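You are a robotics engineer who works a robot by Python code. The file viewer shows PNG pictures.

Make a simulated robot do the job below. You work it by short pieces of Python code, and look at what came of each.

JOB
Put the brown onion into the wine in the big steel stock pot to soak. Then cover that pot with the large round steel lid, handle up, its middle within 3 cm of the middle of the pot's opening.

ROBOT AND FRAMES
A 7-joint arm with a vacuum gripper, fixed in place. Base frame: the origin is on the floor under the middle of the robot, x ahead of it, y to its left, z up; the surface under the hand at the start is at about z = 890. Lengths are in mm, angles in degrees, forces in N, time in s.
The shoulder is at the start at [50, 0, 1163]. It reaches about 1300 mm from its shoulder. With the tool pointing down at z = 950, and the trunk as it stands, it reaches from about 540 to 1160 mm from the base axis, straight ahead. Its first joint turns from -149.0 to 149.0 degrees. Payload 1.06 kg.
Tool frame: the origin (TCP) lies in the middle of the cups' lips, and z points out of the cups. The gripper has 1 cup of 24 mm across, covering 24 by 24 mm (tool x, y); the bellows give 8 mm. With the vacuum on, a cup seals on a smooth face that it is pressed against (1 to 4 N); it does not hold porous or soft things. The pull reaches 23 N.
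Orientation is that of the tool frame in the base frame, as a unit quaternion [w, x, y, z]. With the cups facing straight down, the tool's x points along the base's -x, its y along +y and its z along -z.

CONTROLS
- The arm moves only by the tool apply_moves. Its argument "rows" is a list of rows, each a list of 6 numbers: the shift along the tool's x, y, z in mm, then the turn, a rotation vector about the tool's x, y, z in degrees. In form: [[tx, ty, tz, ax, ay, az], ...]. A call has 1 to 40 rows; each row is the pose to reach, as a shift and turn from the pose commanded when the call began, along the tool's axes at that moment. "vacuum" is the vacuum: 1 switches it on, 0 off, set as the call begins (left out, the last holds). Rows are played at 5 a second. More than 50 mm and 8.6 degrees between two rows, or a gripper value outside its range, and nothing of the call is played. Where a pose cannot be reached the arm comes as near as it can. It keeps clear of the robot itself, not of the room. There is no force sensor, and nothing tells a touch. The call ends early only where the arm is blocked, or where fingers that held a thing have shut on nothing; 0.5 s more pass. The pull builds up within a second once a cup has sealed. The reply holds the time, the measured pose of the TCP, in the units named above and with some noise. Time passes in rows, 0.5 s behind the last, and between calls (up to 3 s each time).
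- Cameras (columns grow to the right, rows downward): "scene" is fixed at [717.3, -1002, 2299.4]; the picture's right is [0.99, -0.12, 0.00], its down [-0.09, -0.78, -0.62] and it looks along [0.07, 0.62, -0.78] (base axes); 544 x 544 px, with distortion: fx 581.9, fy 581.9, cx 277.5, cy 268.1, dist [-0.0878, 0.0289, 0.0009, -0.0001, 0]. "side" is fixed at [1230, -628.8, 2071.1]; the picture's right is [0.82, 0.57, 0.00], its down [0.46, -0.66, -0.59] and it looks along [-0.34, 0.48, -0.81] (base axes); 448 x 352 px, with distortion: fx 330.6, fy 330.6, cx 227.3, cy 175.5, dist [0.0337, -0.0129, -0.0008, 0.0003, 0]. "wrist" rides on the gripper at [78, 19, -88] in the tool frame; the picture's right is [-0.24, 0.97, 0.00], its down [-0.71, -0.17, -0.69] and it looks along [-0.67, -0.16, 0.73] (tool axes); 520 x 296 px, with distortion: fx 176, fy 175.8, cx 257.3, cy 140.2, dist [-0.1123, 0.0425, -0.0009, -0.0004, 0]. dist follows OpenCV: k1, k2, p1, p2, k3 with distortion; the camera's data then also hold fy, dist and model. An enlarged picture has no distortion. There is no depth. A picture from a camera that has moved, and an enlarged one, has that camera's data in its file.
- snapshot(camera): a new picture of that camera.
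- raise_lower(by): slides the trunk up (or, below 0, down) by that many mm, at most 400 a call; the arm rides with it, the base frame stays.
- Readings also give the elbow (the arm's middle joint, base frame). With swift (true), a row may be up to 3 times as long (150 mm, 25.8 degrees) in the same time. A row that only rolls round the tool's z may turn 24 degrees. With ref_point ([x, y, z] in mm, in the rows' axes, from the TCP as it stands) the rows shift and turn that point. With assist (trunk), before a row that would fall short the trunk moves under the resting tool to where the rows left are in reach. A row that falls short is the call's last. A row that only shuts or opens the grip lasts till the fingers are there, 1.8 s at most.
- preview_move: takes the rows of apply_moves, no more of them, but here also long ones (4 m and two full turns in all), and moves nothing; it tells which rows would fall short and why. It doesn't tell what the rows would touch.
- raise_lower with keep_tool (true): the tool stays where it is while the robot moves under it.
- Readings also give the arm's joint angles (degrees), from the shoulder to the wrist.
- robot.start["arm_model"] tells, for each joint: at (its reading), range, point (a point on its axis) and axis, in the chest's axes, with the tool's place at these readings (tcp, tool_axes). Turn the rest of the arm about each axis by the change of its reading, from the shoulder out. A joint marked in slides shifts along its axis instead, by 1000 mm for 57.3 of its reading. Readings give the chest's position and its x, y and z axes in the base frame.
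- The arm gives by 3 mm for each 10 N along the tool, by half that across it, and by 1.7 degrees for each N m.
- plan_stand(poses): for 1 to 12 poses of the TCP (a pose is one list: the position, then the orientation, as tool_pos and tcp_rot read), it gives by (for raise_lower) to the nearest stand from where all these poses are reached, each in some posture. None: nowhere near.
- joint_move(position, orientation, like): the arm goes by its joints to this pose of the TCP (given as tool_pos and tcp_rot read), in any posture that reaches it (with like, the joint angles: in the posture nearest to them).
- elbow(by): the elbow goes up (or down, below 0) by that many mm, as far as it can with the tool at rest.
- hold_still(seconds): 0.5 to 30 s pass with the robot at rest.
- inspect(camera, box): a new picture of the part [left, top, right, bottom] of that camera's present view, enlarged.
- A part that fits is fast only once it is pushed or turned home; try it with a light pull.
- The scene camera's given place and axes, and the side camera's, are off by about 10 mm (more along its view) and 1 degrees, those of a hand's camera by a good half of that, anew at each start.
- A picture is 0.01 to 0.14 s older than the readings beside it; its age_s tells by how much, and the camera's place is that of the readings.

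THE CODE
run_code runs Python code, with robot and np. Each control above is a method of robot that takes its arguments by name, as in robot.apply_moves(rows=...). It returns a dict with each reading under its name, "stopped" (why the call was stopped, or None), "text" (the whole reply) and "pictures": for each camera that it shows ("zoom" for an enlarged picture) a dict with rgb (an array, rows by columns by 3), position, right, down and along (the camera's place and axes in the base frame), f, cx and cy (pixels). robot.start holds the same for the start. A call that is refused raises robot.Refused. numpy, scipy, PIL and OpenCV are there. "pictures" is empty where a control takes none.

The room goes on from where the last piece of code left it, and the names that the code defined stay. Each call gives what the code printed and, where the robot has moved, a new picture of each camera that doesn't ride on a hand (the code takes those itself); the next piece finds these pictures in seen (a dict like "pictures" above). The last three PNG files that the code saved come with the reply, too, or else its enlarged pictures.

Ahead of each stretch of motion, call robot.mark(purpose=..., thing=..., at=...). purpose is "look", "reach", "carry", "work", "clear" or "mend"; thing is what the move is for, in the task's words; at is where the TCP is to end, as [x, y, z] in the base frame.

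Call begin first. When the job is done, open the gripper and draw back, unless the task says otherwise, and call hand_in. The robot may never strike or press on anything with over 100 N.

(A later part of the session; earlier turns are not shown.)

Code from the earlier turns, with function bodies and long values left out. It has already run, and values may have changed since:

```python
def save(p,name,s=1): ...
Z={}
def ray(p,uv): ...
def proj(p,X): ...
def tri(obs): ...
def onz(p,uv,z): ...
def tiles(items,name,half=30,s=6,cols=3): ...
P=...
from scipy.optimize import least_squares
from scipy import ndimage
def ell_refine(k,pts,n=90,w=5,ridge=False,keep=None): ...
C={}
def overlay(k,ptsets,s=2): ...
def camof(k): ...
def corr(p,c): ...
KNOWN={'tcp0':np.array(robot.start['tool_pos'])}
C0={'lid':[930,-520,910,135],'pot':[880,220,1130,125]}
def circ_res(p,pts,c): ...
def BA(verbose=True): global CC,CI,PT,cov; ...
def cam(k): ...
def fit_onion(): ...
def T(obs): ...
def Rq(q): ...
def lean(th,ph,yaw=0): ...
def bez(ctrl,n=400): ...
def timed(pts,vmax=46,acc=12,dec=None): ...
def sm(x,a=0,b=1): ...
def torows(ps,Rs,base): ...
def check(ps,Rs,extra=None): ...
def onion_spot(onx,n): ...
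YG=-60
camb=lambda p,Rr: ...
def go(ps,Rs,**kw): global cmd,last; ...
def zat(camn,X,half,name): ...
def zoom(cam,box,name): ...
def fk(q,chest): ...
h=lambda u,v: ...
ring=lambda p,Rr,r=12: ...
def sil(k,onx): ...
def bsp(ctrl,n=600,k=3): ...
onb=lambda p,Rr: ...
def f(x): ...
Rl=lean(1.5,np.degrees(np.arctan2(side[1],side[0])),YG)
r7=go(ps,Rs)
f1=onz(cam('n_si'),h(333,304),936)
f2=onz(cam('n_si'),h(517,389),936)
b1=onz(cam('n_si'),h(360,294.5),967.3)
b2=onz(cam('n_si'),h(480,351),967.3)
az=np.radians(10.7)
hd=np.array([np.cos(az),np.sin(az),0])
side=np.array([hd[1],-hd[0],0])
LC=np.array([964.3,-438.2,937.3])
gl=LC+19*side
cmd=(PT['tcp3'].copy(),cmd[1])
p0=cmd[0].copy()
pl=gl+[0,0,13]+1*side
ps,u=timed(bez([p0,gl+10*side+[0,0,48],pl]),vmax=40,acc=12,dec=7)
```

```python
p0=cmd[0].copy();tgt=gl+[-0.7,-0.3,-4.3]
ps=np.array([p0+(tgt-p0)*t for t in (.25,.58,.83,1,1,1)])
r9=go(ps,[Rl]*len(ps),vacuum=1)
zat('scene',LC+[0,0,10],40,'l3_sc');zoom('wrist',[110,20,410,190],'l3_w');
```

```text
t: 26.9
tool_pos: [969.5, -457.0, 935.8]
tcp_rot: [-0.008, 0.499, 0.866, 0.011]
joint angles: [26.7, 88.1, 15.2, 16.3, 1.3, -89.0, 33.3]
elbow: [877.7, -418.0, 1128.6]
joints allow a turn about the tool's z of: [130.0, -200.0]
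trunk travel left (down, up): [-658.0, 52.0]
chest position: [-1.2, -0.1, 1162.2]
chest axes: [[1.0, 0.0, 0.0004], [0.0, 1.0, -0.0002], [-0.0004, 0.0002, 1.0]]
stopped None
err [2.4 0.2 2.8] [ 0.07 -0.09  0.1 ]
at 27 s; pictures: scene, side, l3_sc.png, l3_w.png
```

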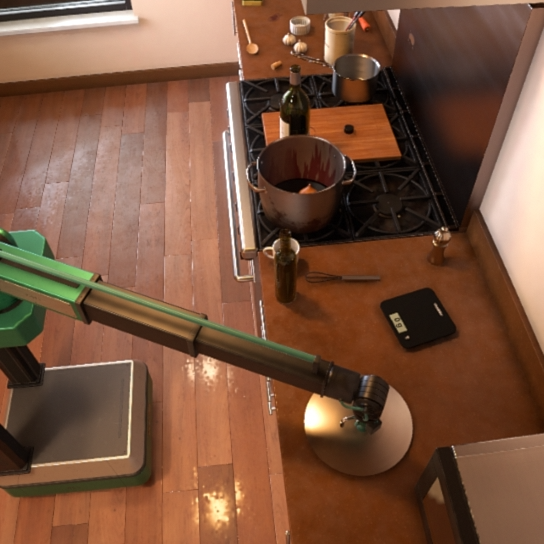

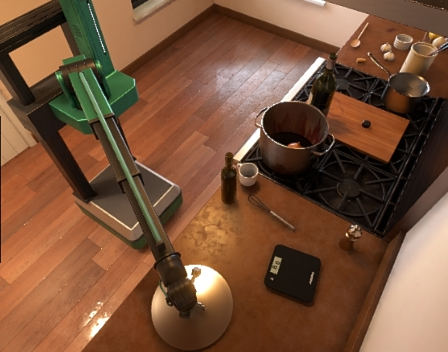

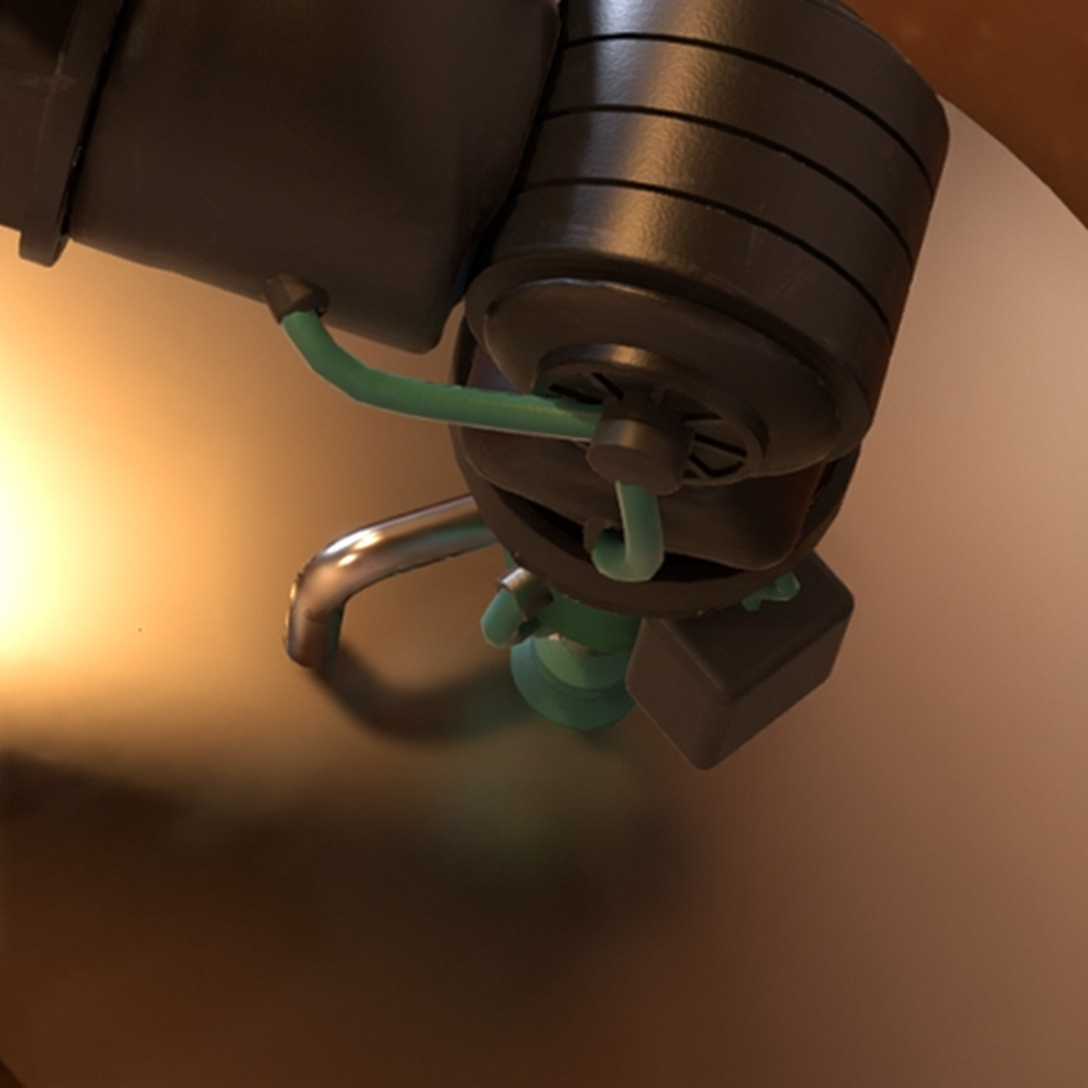

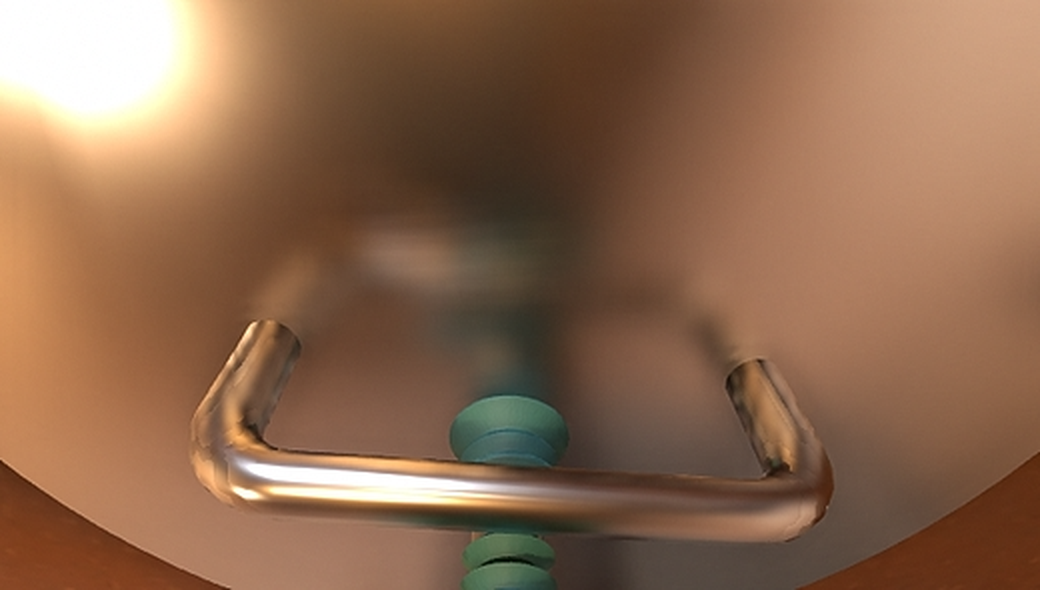

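```python
POT=CI['pot'].copy()
robot.mark(purpose='carry',thing='large round steel lid',at=[round(POT[0]+4),round(POT[1]-19),1132])
p0=cmd[0].copy()
ps=np.array([p0+[0,0,d] for d in (2,6,12,22,34,44,50)])
r10=go(ps,[Rl]*len(ps))
zat('scene',LC+[0,0,40],70,'l4_sc');zat('side',LC+[0,0,40],50,'l4_si');zoom('wrist',[0,0,520,296],'l4_w');
```

```text
t: 28.7
tool_pos: [968.4, -456.6, 983.4]
tcp_rot: [-0.007, 0.5, 0.866, 0.009]
joint angles: [26.7, 90.8, 15.1, 16.2, 1.1, -91.5, 33.3]
elbow: [877.6, -413.1, 1176.1]
joints allow a turn about the tool's z of: [130.0, -200.0]
trunk travel left (down, up): [-658.0, 52.0]
chest position: [-0.4, -0.4, 1162.1]
chest axes: [[1.0, 0.0, -0.0003], [0.0, 1.0, 0.0001], [0.0003, -0.0001, 1.0]]
stopped None
err [1.3 0.6 0.4] [-0.18 -0.08 -0.  ]
at 29 s; pictures: scene, side, l4_sc.png, l4_si.png, l4_w.png
```

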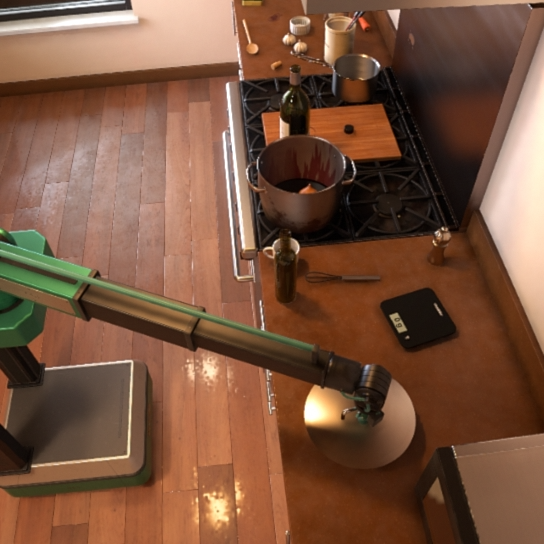

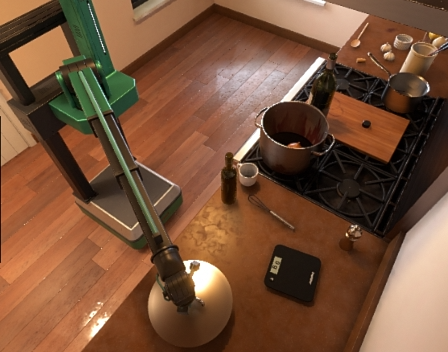

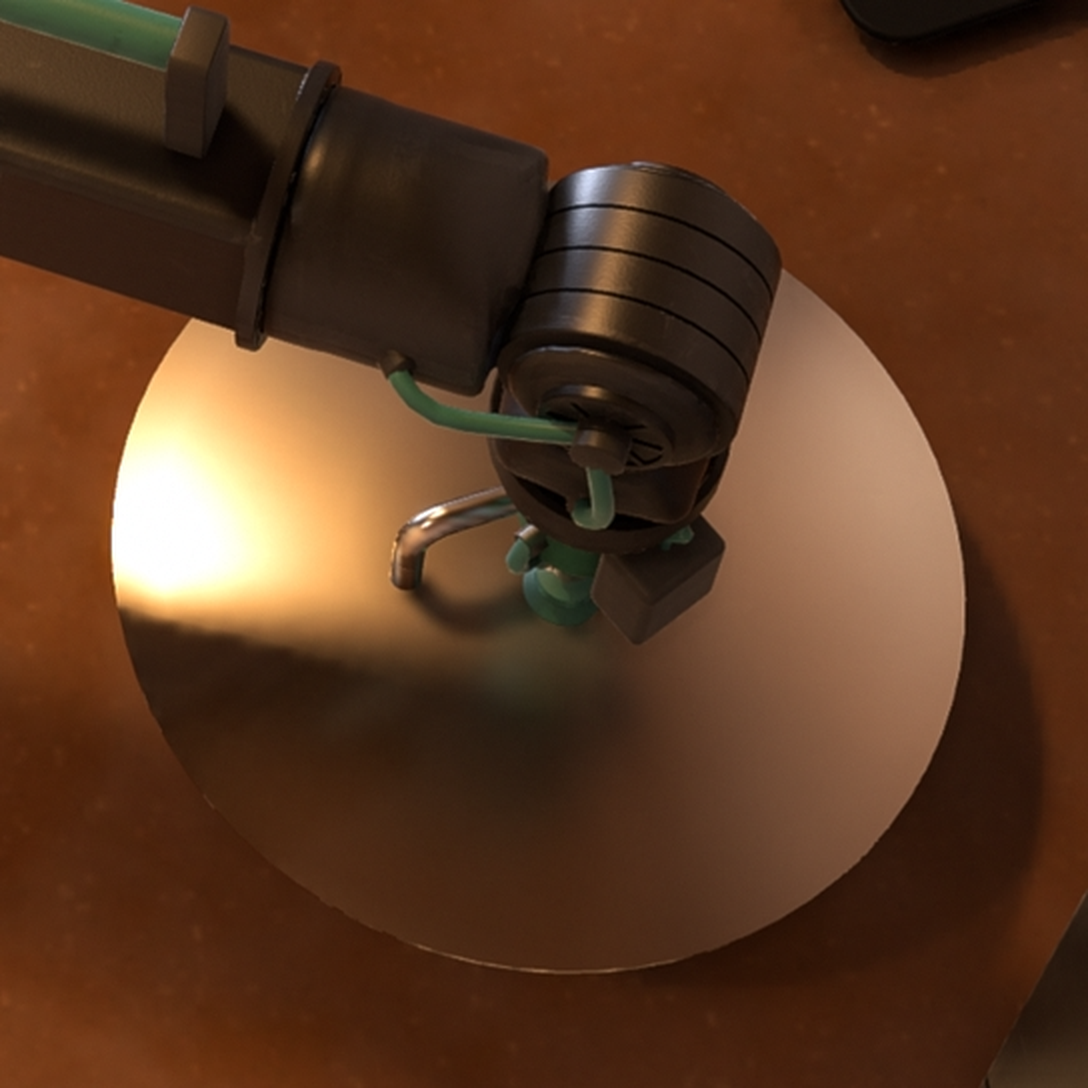

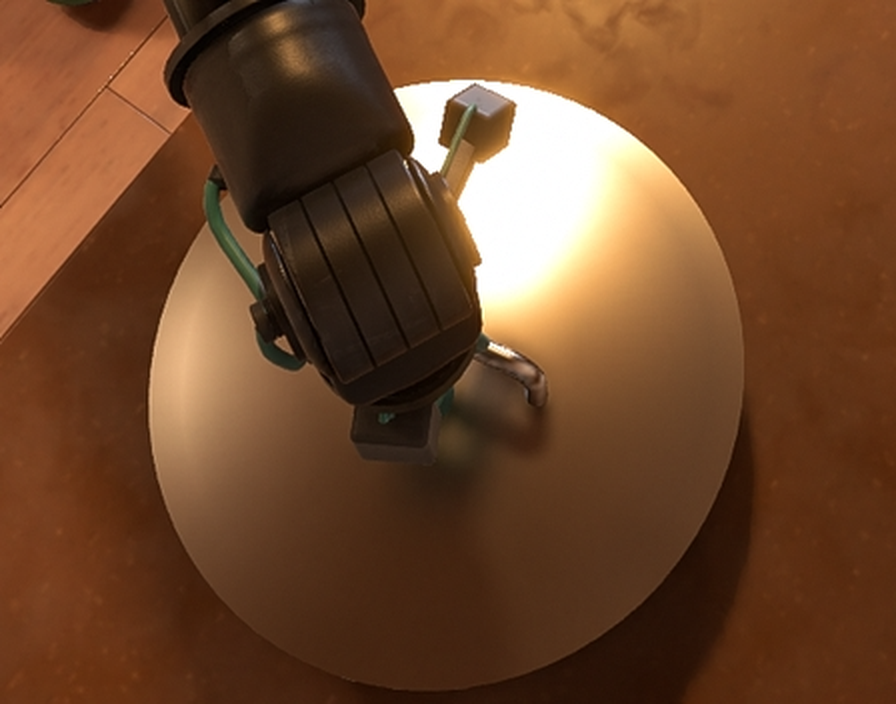

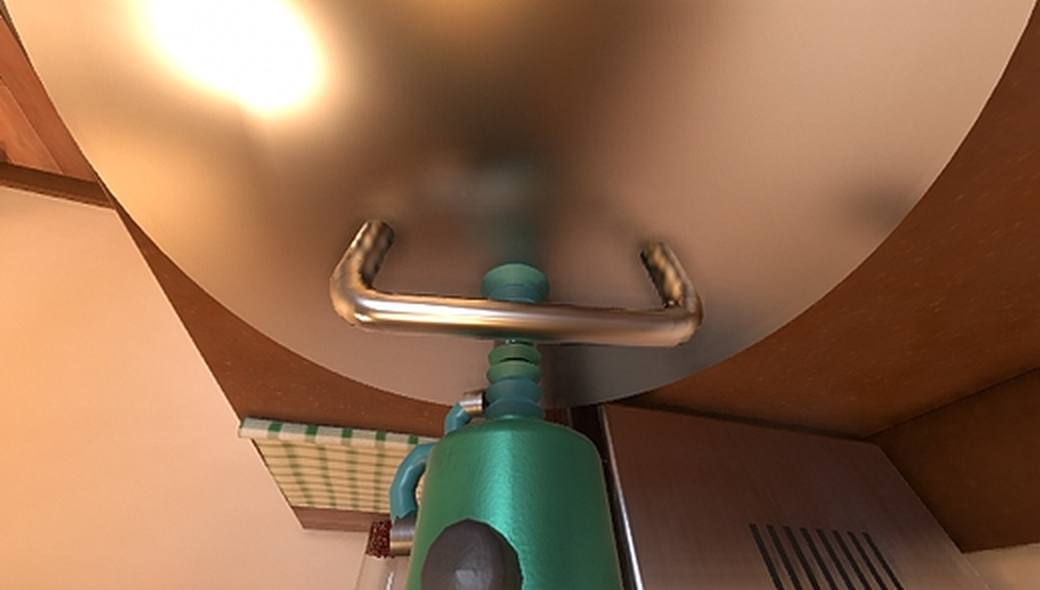

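```python
RL=133.85
def circ3(c,n,r=RL,m=120):
    n=n/np.linalg.norm(n);e1=np.cross([0,1,0],n);e1/=np.linalg.norm(e1);e2=np.cross(n,e1)
    a=np.linspace(0,2*np.pi,m,endpoint=False);return c+r*(np.cos(a)[:,None]*e1+np.sin(a)[:,None]*e2)
def fit_lid(keys,c0,t0=(0,0),ws=(10,5,3)):
    x=np.r_[c0,t0];cams={k:cam(k) for k in keys}
    for w in ws:
        E={}
        for k in keys:
            img=Z[k]['rgb'].astype(float);X=circ3(x[:3],np.r_[x[3:],1]);q=proj(cams[k],X);ok=(X-cams[k]['position'])@cams[k]['along']>20
            tg=np.roll(q,-1,0)-np.roll(q,1,0);nn=np.c_[tg[:,1],-tg[:,0]];nn/=np.linalg.norm(nn,axis=1)[:,None];out=[]
            for qq,n_,o in zip(q,nn,ok):
                if not(o and w+2<qq[0]<img.shape[1]-w-3 and w+2<qq[1]<img.shape[0]-w-3):continue
                s=np.arange(-w,w+.01,.25);pp=qq+s[:,None]*n_
                v=np.stack([ndimage.map_coordinates(img[...,c],[pp[:,1],pp[:,0]],order=1) for c in range(3)],1)
                g=np.linalg.norm(np.gradient(ndimage.gaussian_filter1d(v,2,axis=0),axis=0),axis=1)
                if g.max()>1.5:out.append(pp[np.argmax(g)])
            E[k]=np.array([ray(cams[k],uv)[1] for uv in out])
        def f(x):
            n=np.r_[x[3:],1];r=[]
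            for k in keys:
                o=cams[k]['position'];d=E[k];X=o+d*(((x[:3]-o)@n)/(d@n))[:,None];r.append(np.linalg.norm(X-x[:3],axis=1)-RL)
            return np.concatenate(r)
        s=least_squares(f,x,loss='cauchy',f_scale=0.5,x_scale=[1,1,1,.01,.01]);x=s.x
    print('lid centre',x[:3].round(1),'tilt deg',np.degrees(x[3:]).round(2),'median res',np.median(np.abs(s.fun)).round(2))
    return x
xl=fit_lid(['l4_sc','l4_si'],[964,-438,972],(0,.03))
xl=fit_lid(['l4_sc','l4_si','l4_w'],xl[:3],xl[3:])
fit_lid(['n_sc','n_si','n_w'],[964,-438,925]);fit_lid(['n_sc','n_si'],[964,-438,925])
overlay('l4_w',[(proj(cam('l4_w'),circ3(xl[:3],np.r_[xl[3:],1])),'cyan')]).save('a.png')
print(xl[:3]-cmd[0])
```

```text
lid centre [ 962.7 -438.3  971. ] tilt deg [-0.53  0.94] median res 0.18
lid centre [ 962.7 -438.1  969.8] tilt deg [-0.5  1.3] median res 0.25
lid centre [ 964.2 -438.1  925.5] tilt deg [-0.15  0.23] median res 0.18
lid centre [ 964.3 -437.8  924.7] tilt deg [-0.2  -0.04] median res 0.15
[ -4.45646896  19.05472443 -13.1603845 ]
at 29 s; pictures: a.png
```

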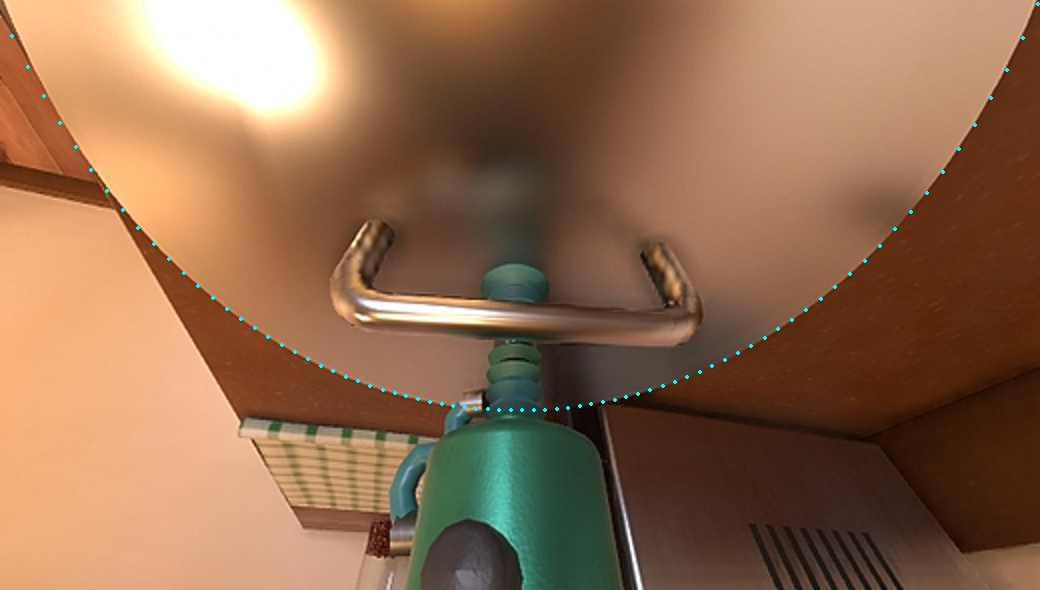

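```python
off=np.array([-4.3,19.0,-12.6]);Rf=lean(2.6,-77,YG)
fin=np.r_[POT[:2],1121]-off;hov=fin+[0,0,30];p0=cmd[0].copy()
ps,u=timed(bsp([p0,p0+[0,5,100],[978,-330,1245],[975,-60,1295],[hov[0]+12,hov[1]-70,1275],hov+[0,0,55],hov]),vmax=40,acc=7,dec=6)
Rs=[lean(1.5+1.1*sm(x,0,.5),-80+3*x,YG) for x in u]
lidb=lambda p,Rr:camb(p,Rr)+[(q,10) for r in (125,110,95,80) for q in circ3(p+off-[0,0,3],np.array([0,0,1.]),r,60)]
check(ps,Rs,lidb)
print(robot.preview_move(rows=torows(list(ps)+[fin],Rs+[Rf],cmd))['text'])
```

```text
[ 967. -457.  987.] pitch 91.9 L 1028 {'oil': 248, 'wine': 783, 'rim': 482}
[ 967. -456.  998.] pitch 92.5 L 1028 {'oil': 249, 'wine': 783, 'rim': 482}
[ 967. -453. 1016.] pitch 93.5 L 1027 {'oil': 250, 'wine': 781, 'rim': 482}
[ 968. -448. 1041.] pitch 94.9 L 1027 {'oil': 251, 'wine': 779, 'rim': 474}
[ 968. -437. 1071.] pitch 96.6 L 1025 {'oil': 243, 'wine': 774, 'rim': 459}
[ 970. -420. 1105.] pitch 98.6 L 1023 {'oil': 227, 'wine': 760, 'rim': 439}
[ 971. -398. 1138.] pitch 100.5 L 1021 {'oil': 207, 'wine': 738, 'rim': 416}
[ 973. -371. 1168.] pitch 102.3 L 1017 {'oil': 185, 'wine': 712, 'rim': 391}
[ 974. -342. 1194.] pitch 103.8 L 1014 {'oil': 164, 'wine': 682, 'rim': 365}
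[ 975. -309. 1217.] pitch 105.2 L 1010 {'oil': 144, 'wine': 650, 'rim': 337}
[ 976. -274. 1236.] pitch 106.4 L 1005 {'oil': 118, 'wine': 615, 'rim': 309}
[ 976. -237. 1251.] pitch 107.4 L 1000 {'oil': 95, 'wine': 580, 'rim': 281}
[ 975. -199. 1263.] pitch 108.1 L 994 {'oil': 77, 'wine': 543, 'rim': 252}
[ 974. -161. 1272.] pitch 108.7 L 989 {'oil': 65, 'wine': 505, 'rim': 224}
[ 973. -121. 1278.] pitch 109.1 L 983 {'oil': 60, 'wine': 467, 'rim': 198}
[ 971.  -82. 1282.] pitch 109.3 L 978 {'oil': 61, 'wine': 428, 'rim': 174}
[ 967.  -42. 1284.] pitch 109.5 L 973 {'oil': 62, 'wine': 390, 'rim': 155}
[ 964.   -3. 1285.] pitch 109.5 L 968 {'oil': 63, 'wine': 351, 'rim': 142}
[ 959.   37. 1284.] pitch 109.5 L 964 {'oil': 65, 'wine': 312, 'rim': 137}
[ 955.   76. 1282.] pitch 109.3 L 961 {'oil': 72, 'wine': 273, 'rim': 135}
[ 949.  116. 1278.] pitch 109.0 L 958 {'oil': 84, 'wine': 233, 'rim': 131}
[ 944.  154. 1272.] pitch 108.5 L 956 {'oil': 103, 'wine': 194, 'rim': 125}
[ 938.  193. 1263.] pitch 107.9 L 955 {'oil': 126, 'wine': 155, 'rim': 116}
[ 933.  229. 1250.] pitch 107.0 L 953 {'oil': 151, 'wine': 117, 'rim': 103}
[ 928.  257. 1232.] pitch 105.8 L 951 {'oil': 171, 'wine': 86, 'rim': 85}
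[ 925.  275. 1212.] pitch 104.6 L 948 {'oil': 182, 'wine': 66, 'rim': 65}
[ 924.  283. 1192.] pitch 103.4 L 944 {'oil': 184, 'wine': 57, 'rim': 45}
[ 923.  286. 1177.] pitch 102.5 L 941 {'oil': 184, 'wine': 54, 'rim': 30}
[ 923.  287. 1167.] pitch 101.9 L 939 {'oil': 183, 'wine': 53, 'rim': 21}
[ 923.  287. 1164.] pitch 101.7 L 938 {'oil': 182, 'wine': 53, 'rim': 17}
every row is in reach
at 29 s; pictures: scene, side
```

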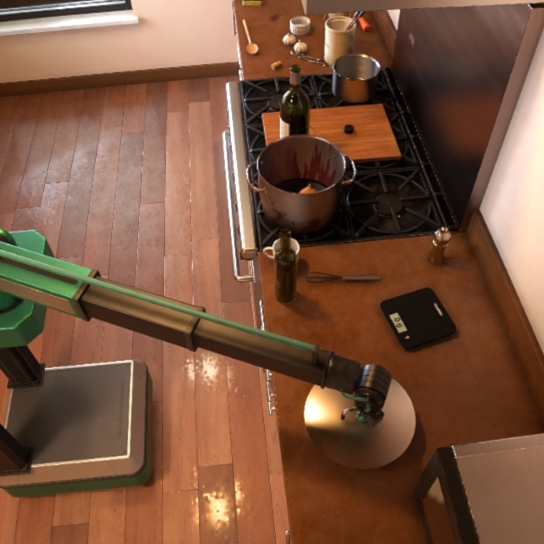

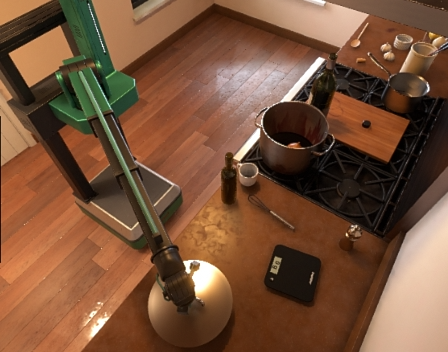

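```python
robot.mark(purpose='carry',thing='large round steel lid',at=fin.round(1).tolist())
r11=go(ps,Rs)
zoom('scene',[235,115,365,245],'q1_sc');zoom('side',[245,85,345,185],'q1_si');zoom('wrist',[0,0,520,296],'q1_w')
xl=fit_lid(['q1_sc','q1_si'],cmd[0]+off)
print(POT)
for k in('q1_sc','q1_si'):overlay(k,[(proj(cam(k),circ3(xl[:3],np.r_[xl[3:],1])),'yellow'),(proj(cam(k),circ3(POT[:3],np.array([0,0,1.]),POT[3],60)),'cyan')]).save(k+'.png')
```

```text
t: 35.2
tool_pos: [925.1, 287.7, 1164.0]
tcp_rot: [-0.013, 0.501, 0.865, 0.018]
joint angles: [-17.7, 102.0, 12.7, 13.6, 2.6, -101.5, 78.3]
elbow: [835.9, 249.7, 1333.2]
joints allow a turn about the tool's z of: [90.0, -250.0]
trunk travel left (down, up): [-658.0, 52.0]
chest position: [-0.4, -0.1, 1162.2]
chest axes: [[1.0, 0.0, -0.0003], [0.0, 1.0, -0.0002], [0.0003, 0.0002, 1.0]]
stopped None
err [2.  0.8 0.4] [-0.   -0.32 -0.17]
lid centre [ 920.6  305.1 1150.9] tilt deg [-0.36  0.04] median res 0.29
[ 918.84380154  305.90994742 1118.11771912  130.56753186]
at 35 s; pictures: scene, side, q1_w.png, q1_sc.png, q1_si.png
```

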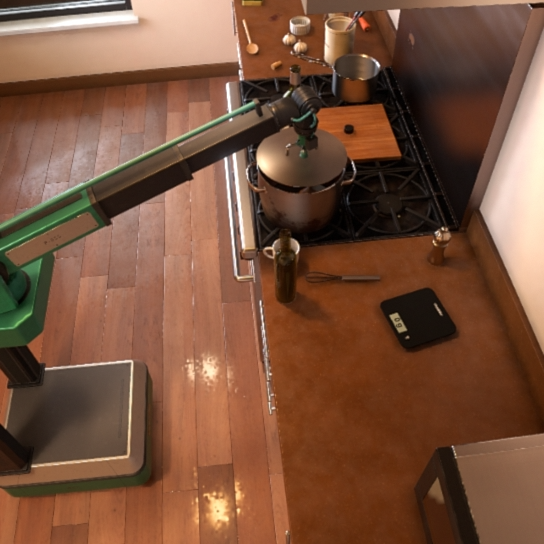

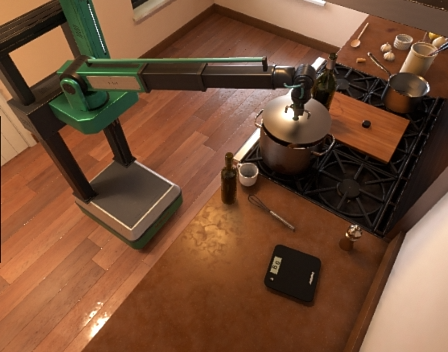

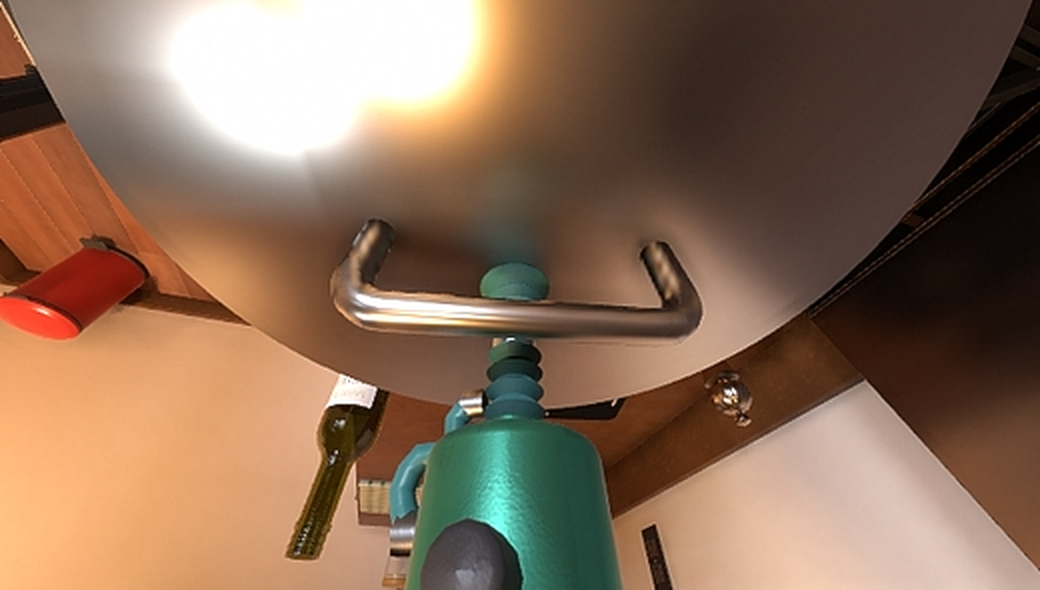

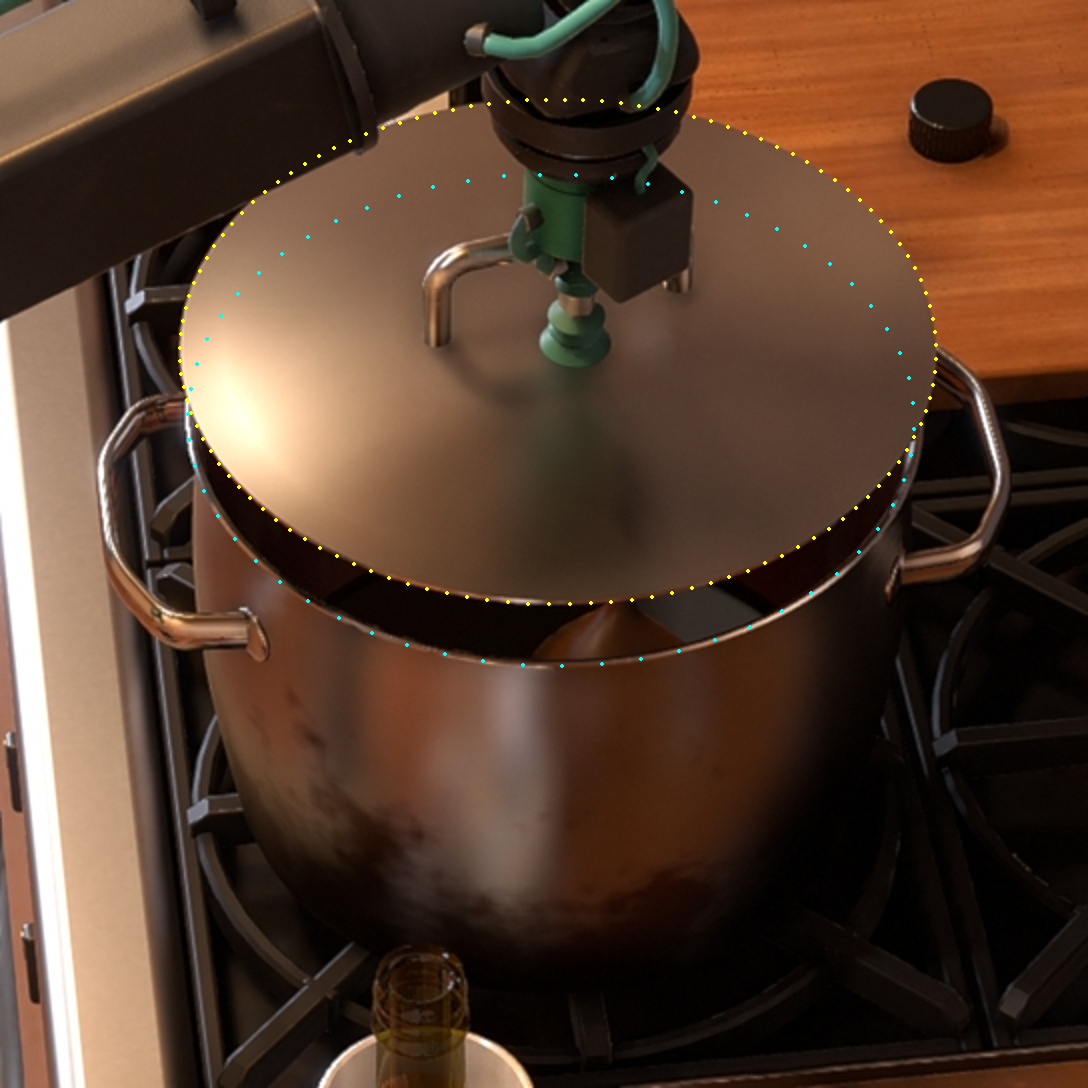

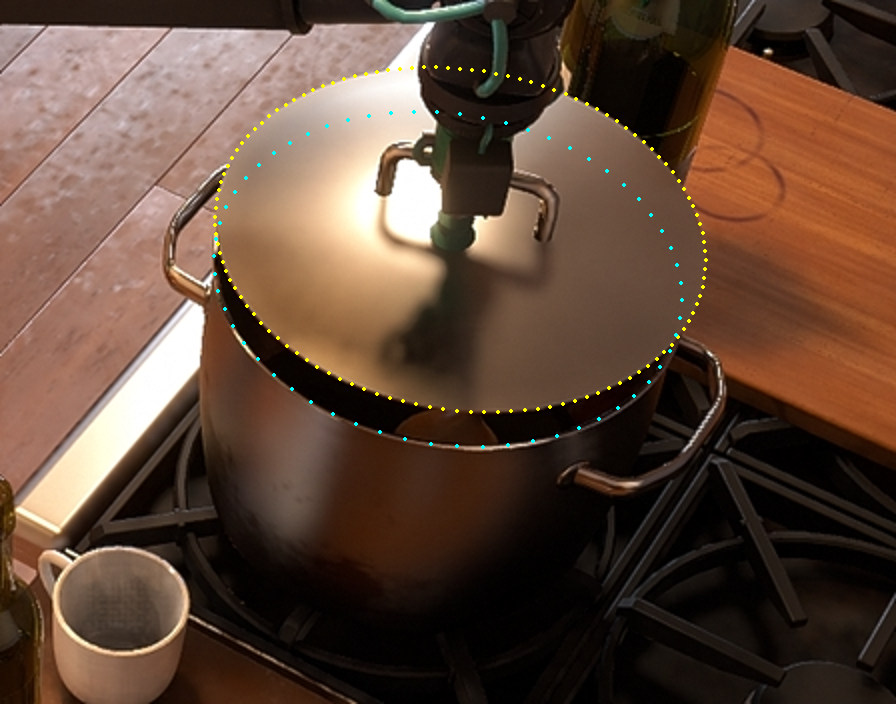

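```python
p0=cmd[0].copy();d=np.array([-1.3,0.7,-32.5])
ps=np.array([p0+d*[min(1,2*t),min(1,2*t),t] for t in (.12,.35,.58,.75,.87,.95,1)])
r12=go(ps,[Rf]*len(ps))
zoom('scene',[235,115,365,245],'q2_sc');zoom('side',[245,85,345,185],'q2_si')
xl=fit_lid(['q2_sc','q2_si'],cmd[0]+off+[0,0,2],ws=(6,4,2))
```

```text
t: 36.7
tool_pos: [922.3, 288.0, 1135.3]
tcp_rot: [-0.017, 0.501, 0.865, 0.02]
joint angles: [-17.6, 100.2, 12.6, 13.4, 3.0, -99.8, 78.3]
elbow: [827.4, 247.7, 1309.5]
joints allow a turn about the tool's z of: [90.0, -250.0]
trunk travel left (down, up): [-658.0, 52.0]
chest position: [-0.9, -0.4, 1162.3]
chest axes: [[1.0, -0.0002, 0.0002], [0.0002, 1.0, 0.0001], [-0.0002, -0.0001, 1.0]]
stopped None
err [0.5 0.4 4.2] [ 0.43 -0.04 -0.16]
lid centre [ 919.5  305.3 1124. ] tilt deg [ 0.56 -1.01] median res 0.25
at 37 s; pictures: scene, side, q2_sc.png, q2_si.png
```

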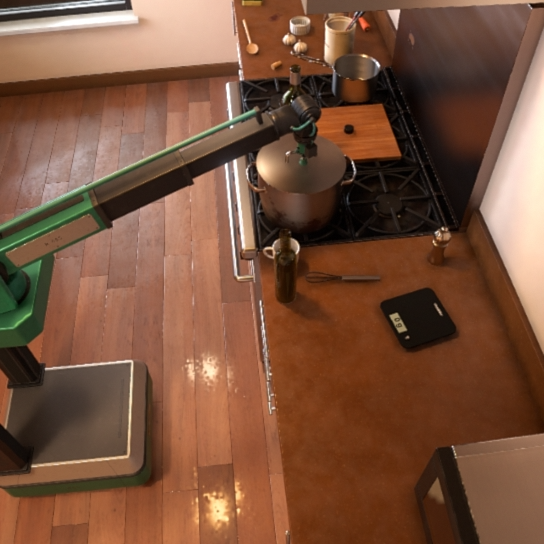

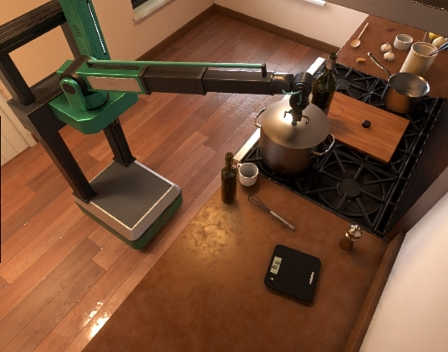

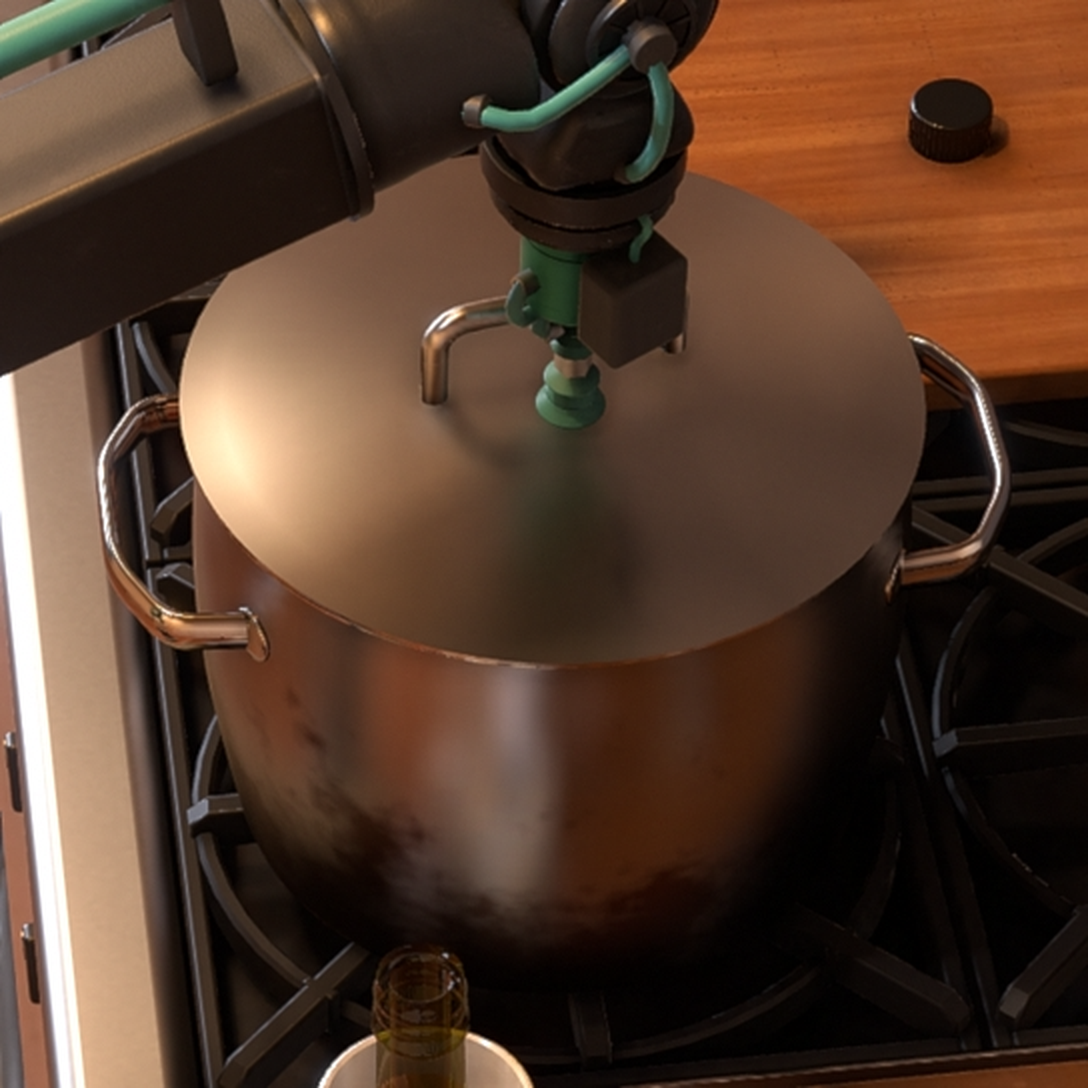

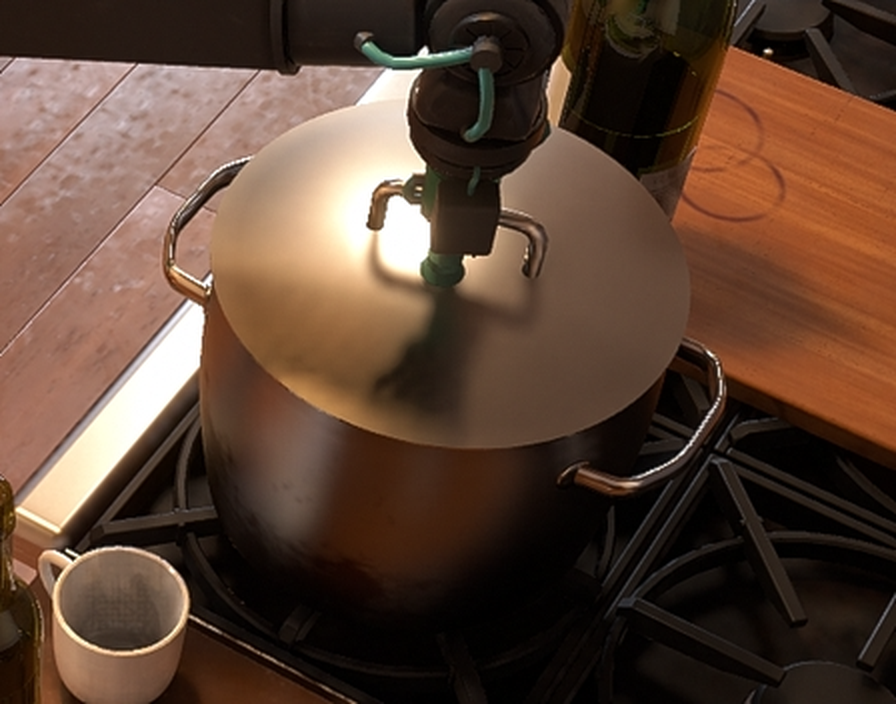

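```python
rv={'++':[('p3_sc',h(811,498)),('p3_si',h(697,433)),('p3_w',h(785,51)),('pot_w',h(673,449))],
'+-':[('p3_w',h(647,242)),('pot_w',h(511,483)),('p1_w',h(744,486))],
'--':[('p3_w',h(307,153)),('p1_w',h(48,415))],
'-+':[('p3_sc',h(248,546)),('p3_si',h(332,268))]}
X=[]
for k,v in rv.items():
    x,e=T(v);X.append(x);print(k,x,e)
X=np.array(X);print(X.mean(0),(X[0]+X[2])/2,(X[1]+X[3])/2)
for ks in (['q2_sc'],['q2_si'],['q2_sc','q2_si']):fit_lid(ks,xl[:3],xl[3:],ws=(3,2))
for ks in (['q1_sc'],['q1_si']):fit_lid(ks,[920.6,305.1,1150.9],ws=(3,2))
zoom('wrist',[0,0,520,296],'q2_w')
zoom('scene',[250,160,350,205],'q3_sc')
overlay('q2_si',[(proj(cam('q2_si'),circ3(xl[:3],np.r_[xl[3:],1])),'yellow'),(proj(cam('q2_si'),circ3(np.r_[POT[:2],1121.5],np.array([0,0,1.]))),'cyan')],s=3).save('a.png')
```

```text
++ [1035.6  366.7 1079.4] [0.6, 0.5, 0.8, 0.7]
+- [1035.7  243.2 1079.1] [0.2, 1.0, 1.1]
-- [ 803.9  244.7 1079.1] [0.1, 0.1]
-+ [ 805.7  368.  1078.1] [0.6, 0.6]
[ 920.225  305.65  1078.925] [ 919.75  305.7  1079.25] [ 920.7  305.6 1078.6]
lid centre [ 919.3  305.4 1124.8] tilt deg [ 0.97 -1.14] median res 0.18
lid centre [ 919.2  305.9 1123.1] tilt deg [ 0.54 -1.11] median res 0.12
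lid centre [ 919.5  305.3 1124. ] tilt deg [ 0.54 -1.02] median res 0.26
lid centre [ 920.6  305.4 1151. ] tilt deg [-0.03 -0.21] median res 0.21
lid centre [ 920.2  306.2 1149.6] tilt deg [-0.4   0.02] median res 0.26
at 37 s; pictures: q2_w.png, q3_sc.png, a.png
```

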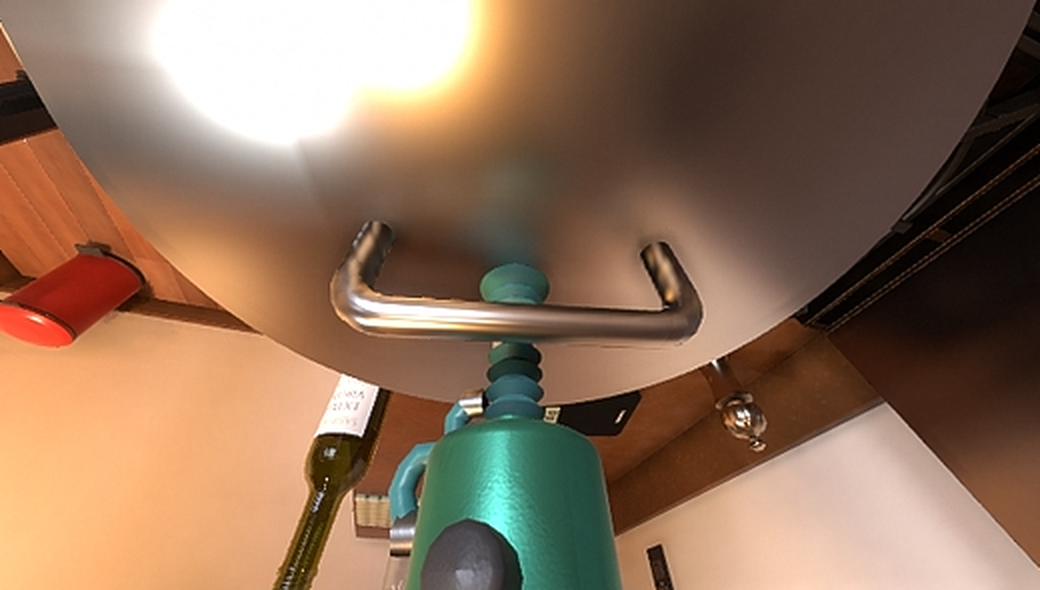

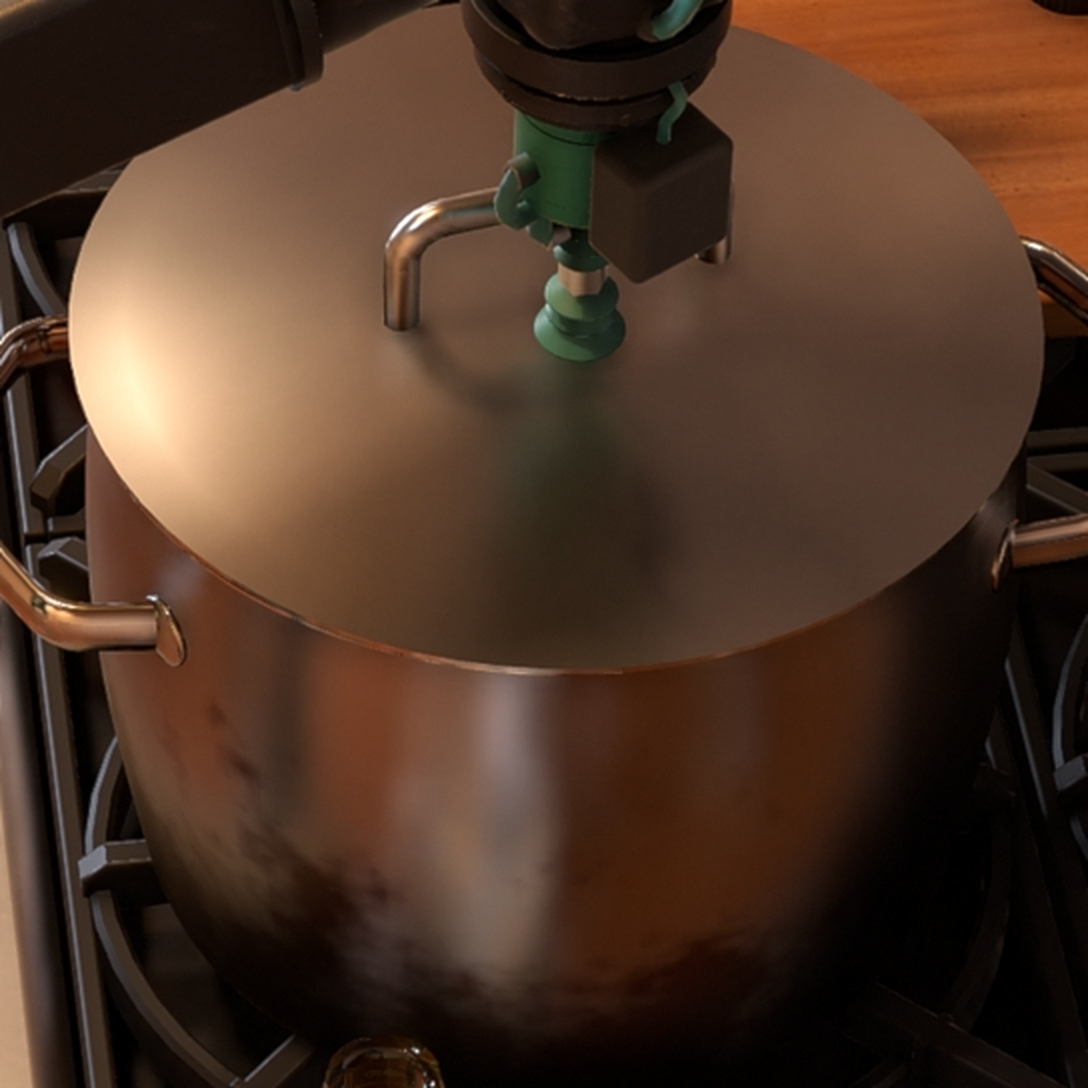

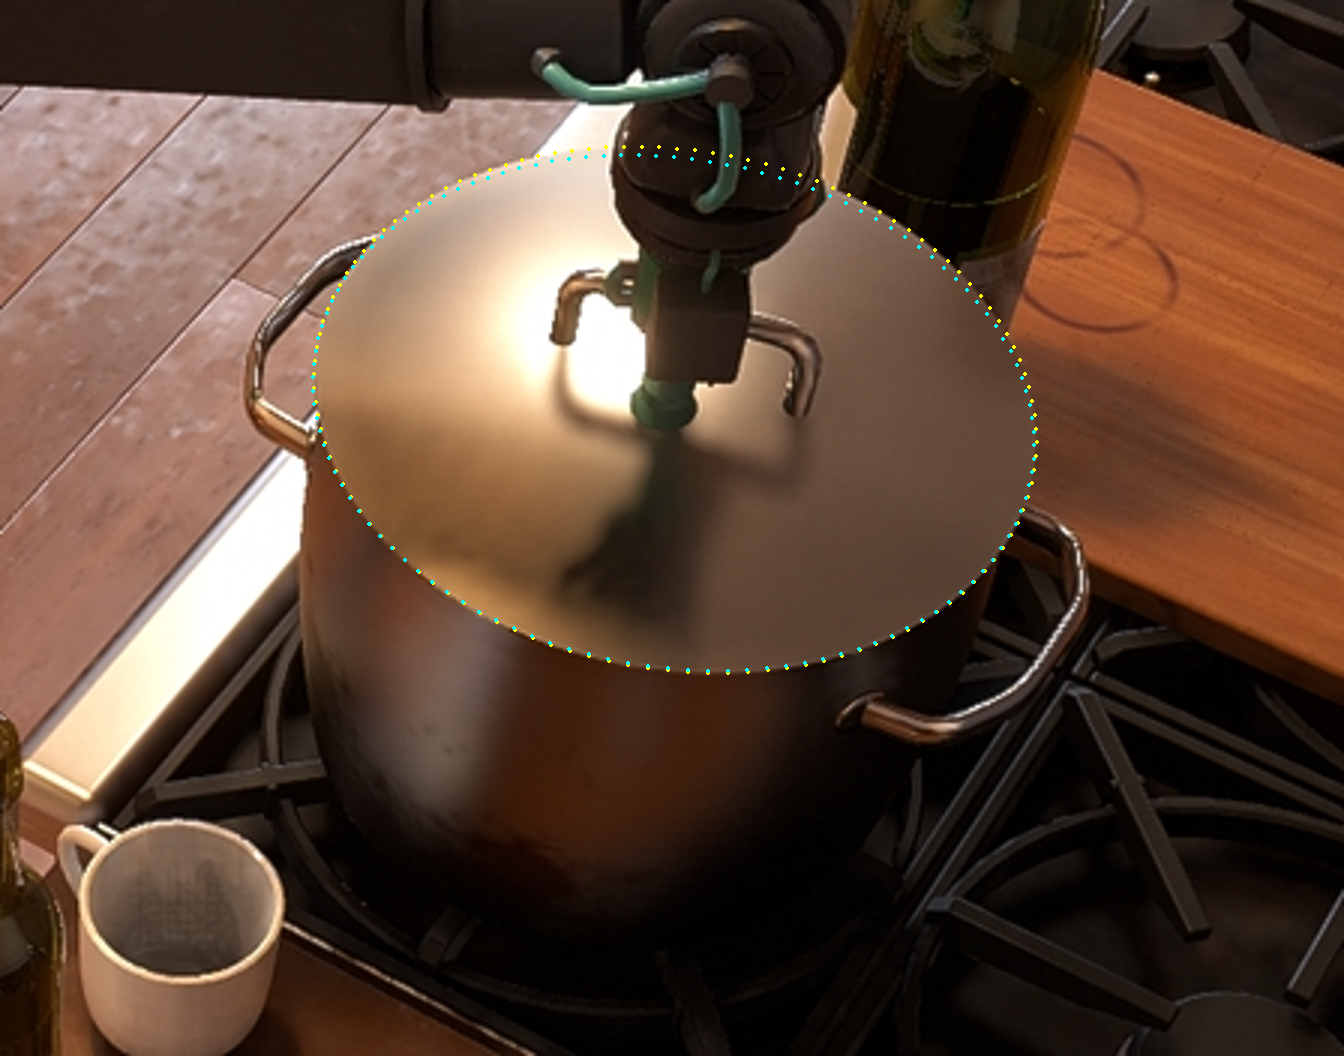

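```python
p0=cmd[0].copy();d=np.array([1.6,-1.6,0])
robot.mark(purpose='carry',thing='large round steel lid',at=(p0+d).round(1).tolist())
ps=np.array([p0+d*t for t in (.4,.8,1)])
r13=go(ps,[Rf]*len(ps))
zoom('scene',[235,115,365,245],'q4_sc');zoom('side',[245,85,345,185],'q4_si')
for ks in (['q4_sc'],['q4_si'],['q4_sc','q4_si']):x4=fit_lid(ks,[920,305,1122.5],ws=(6,4,2))
```

```text
t: 37.5
tool_pos: [923.4, 287.4, 1135.4]
tcp_rot: [-0.017, 0.501, 0.865, 0.02]
joint angles: [-17.6, 100.2, 12.6, 13.4, 3.0, -99.8, 78.2]
elbow: [833.6, 246.1, 1306.3]
joints allow a turn about the tool's z of: [90.0, -250.0]
trunk travel left (down, up): [-658.0, 52.0]
chest position: [-1.2, -0.3, 1162.2]
chest axes: [[1.0, 0.0004, 0.0005], [-0.0004, 1.0, 0.0], [-0.0005, 0.0, 1.0]]
stopped None
err [-0.   1.4  4.3] [ 0.43 -0.04 -0.16]
lid centre [ 919.3  305.1 1125. ] tilt deg [ 0.98 -1.12] median res 0.16
lid centre [ 919.1  306.2 1122.9] tilt deg [ 0.55 -1.15] median res 0.02
lid centre [ 919.4  305.4 1123.9] tilt deg [ 0.54 -1.05] median res 0.27
at 38 s; pictures: scene, side, q4_sc.png, q4_si.png
```

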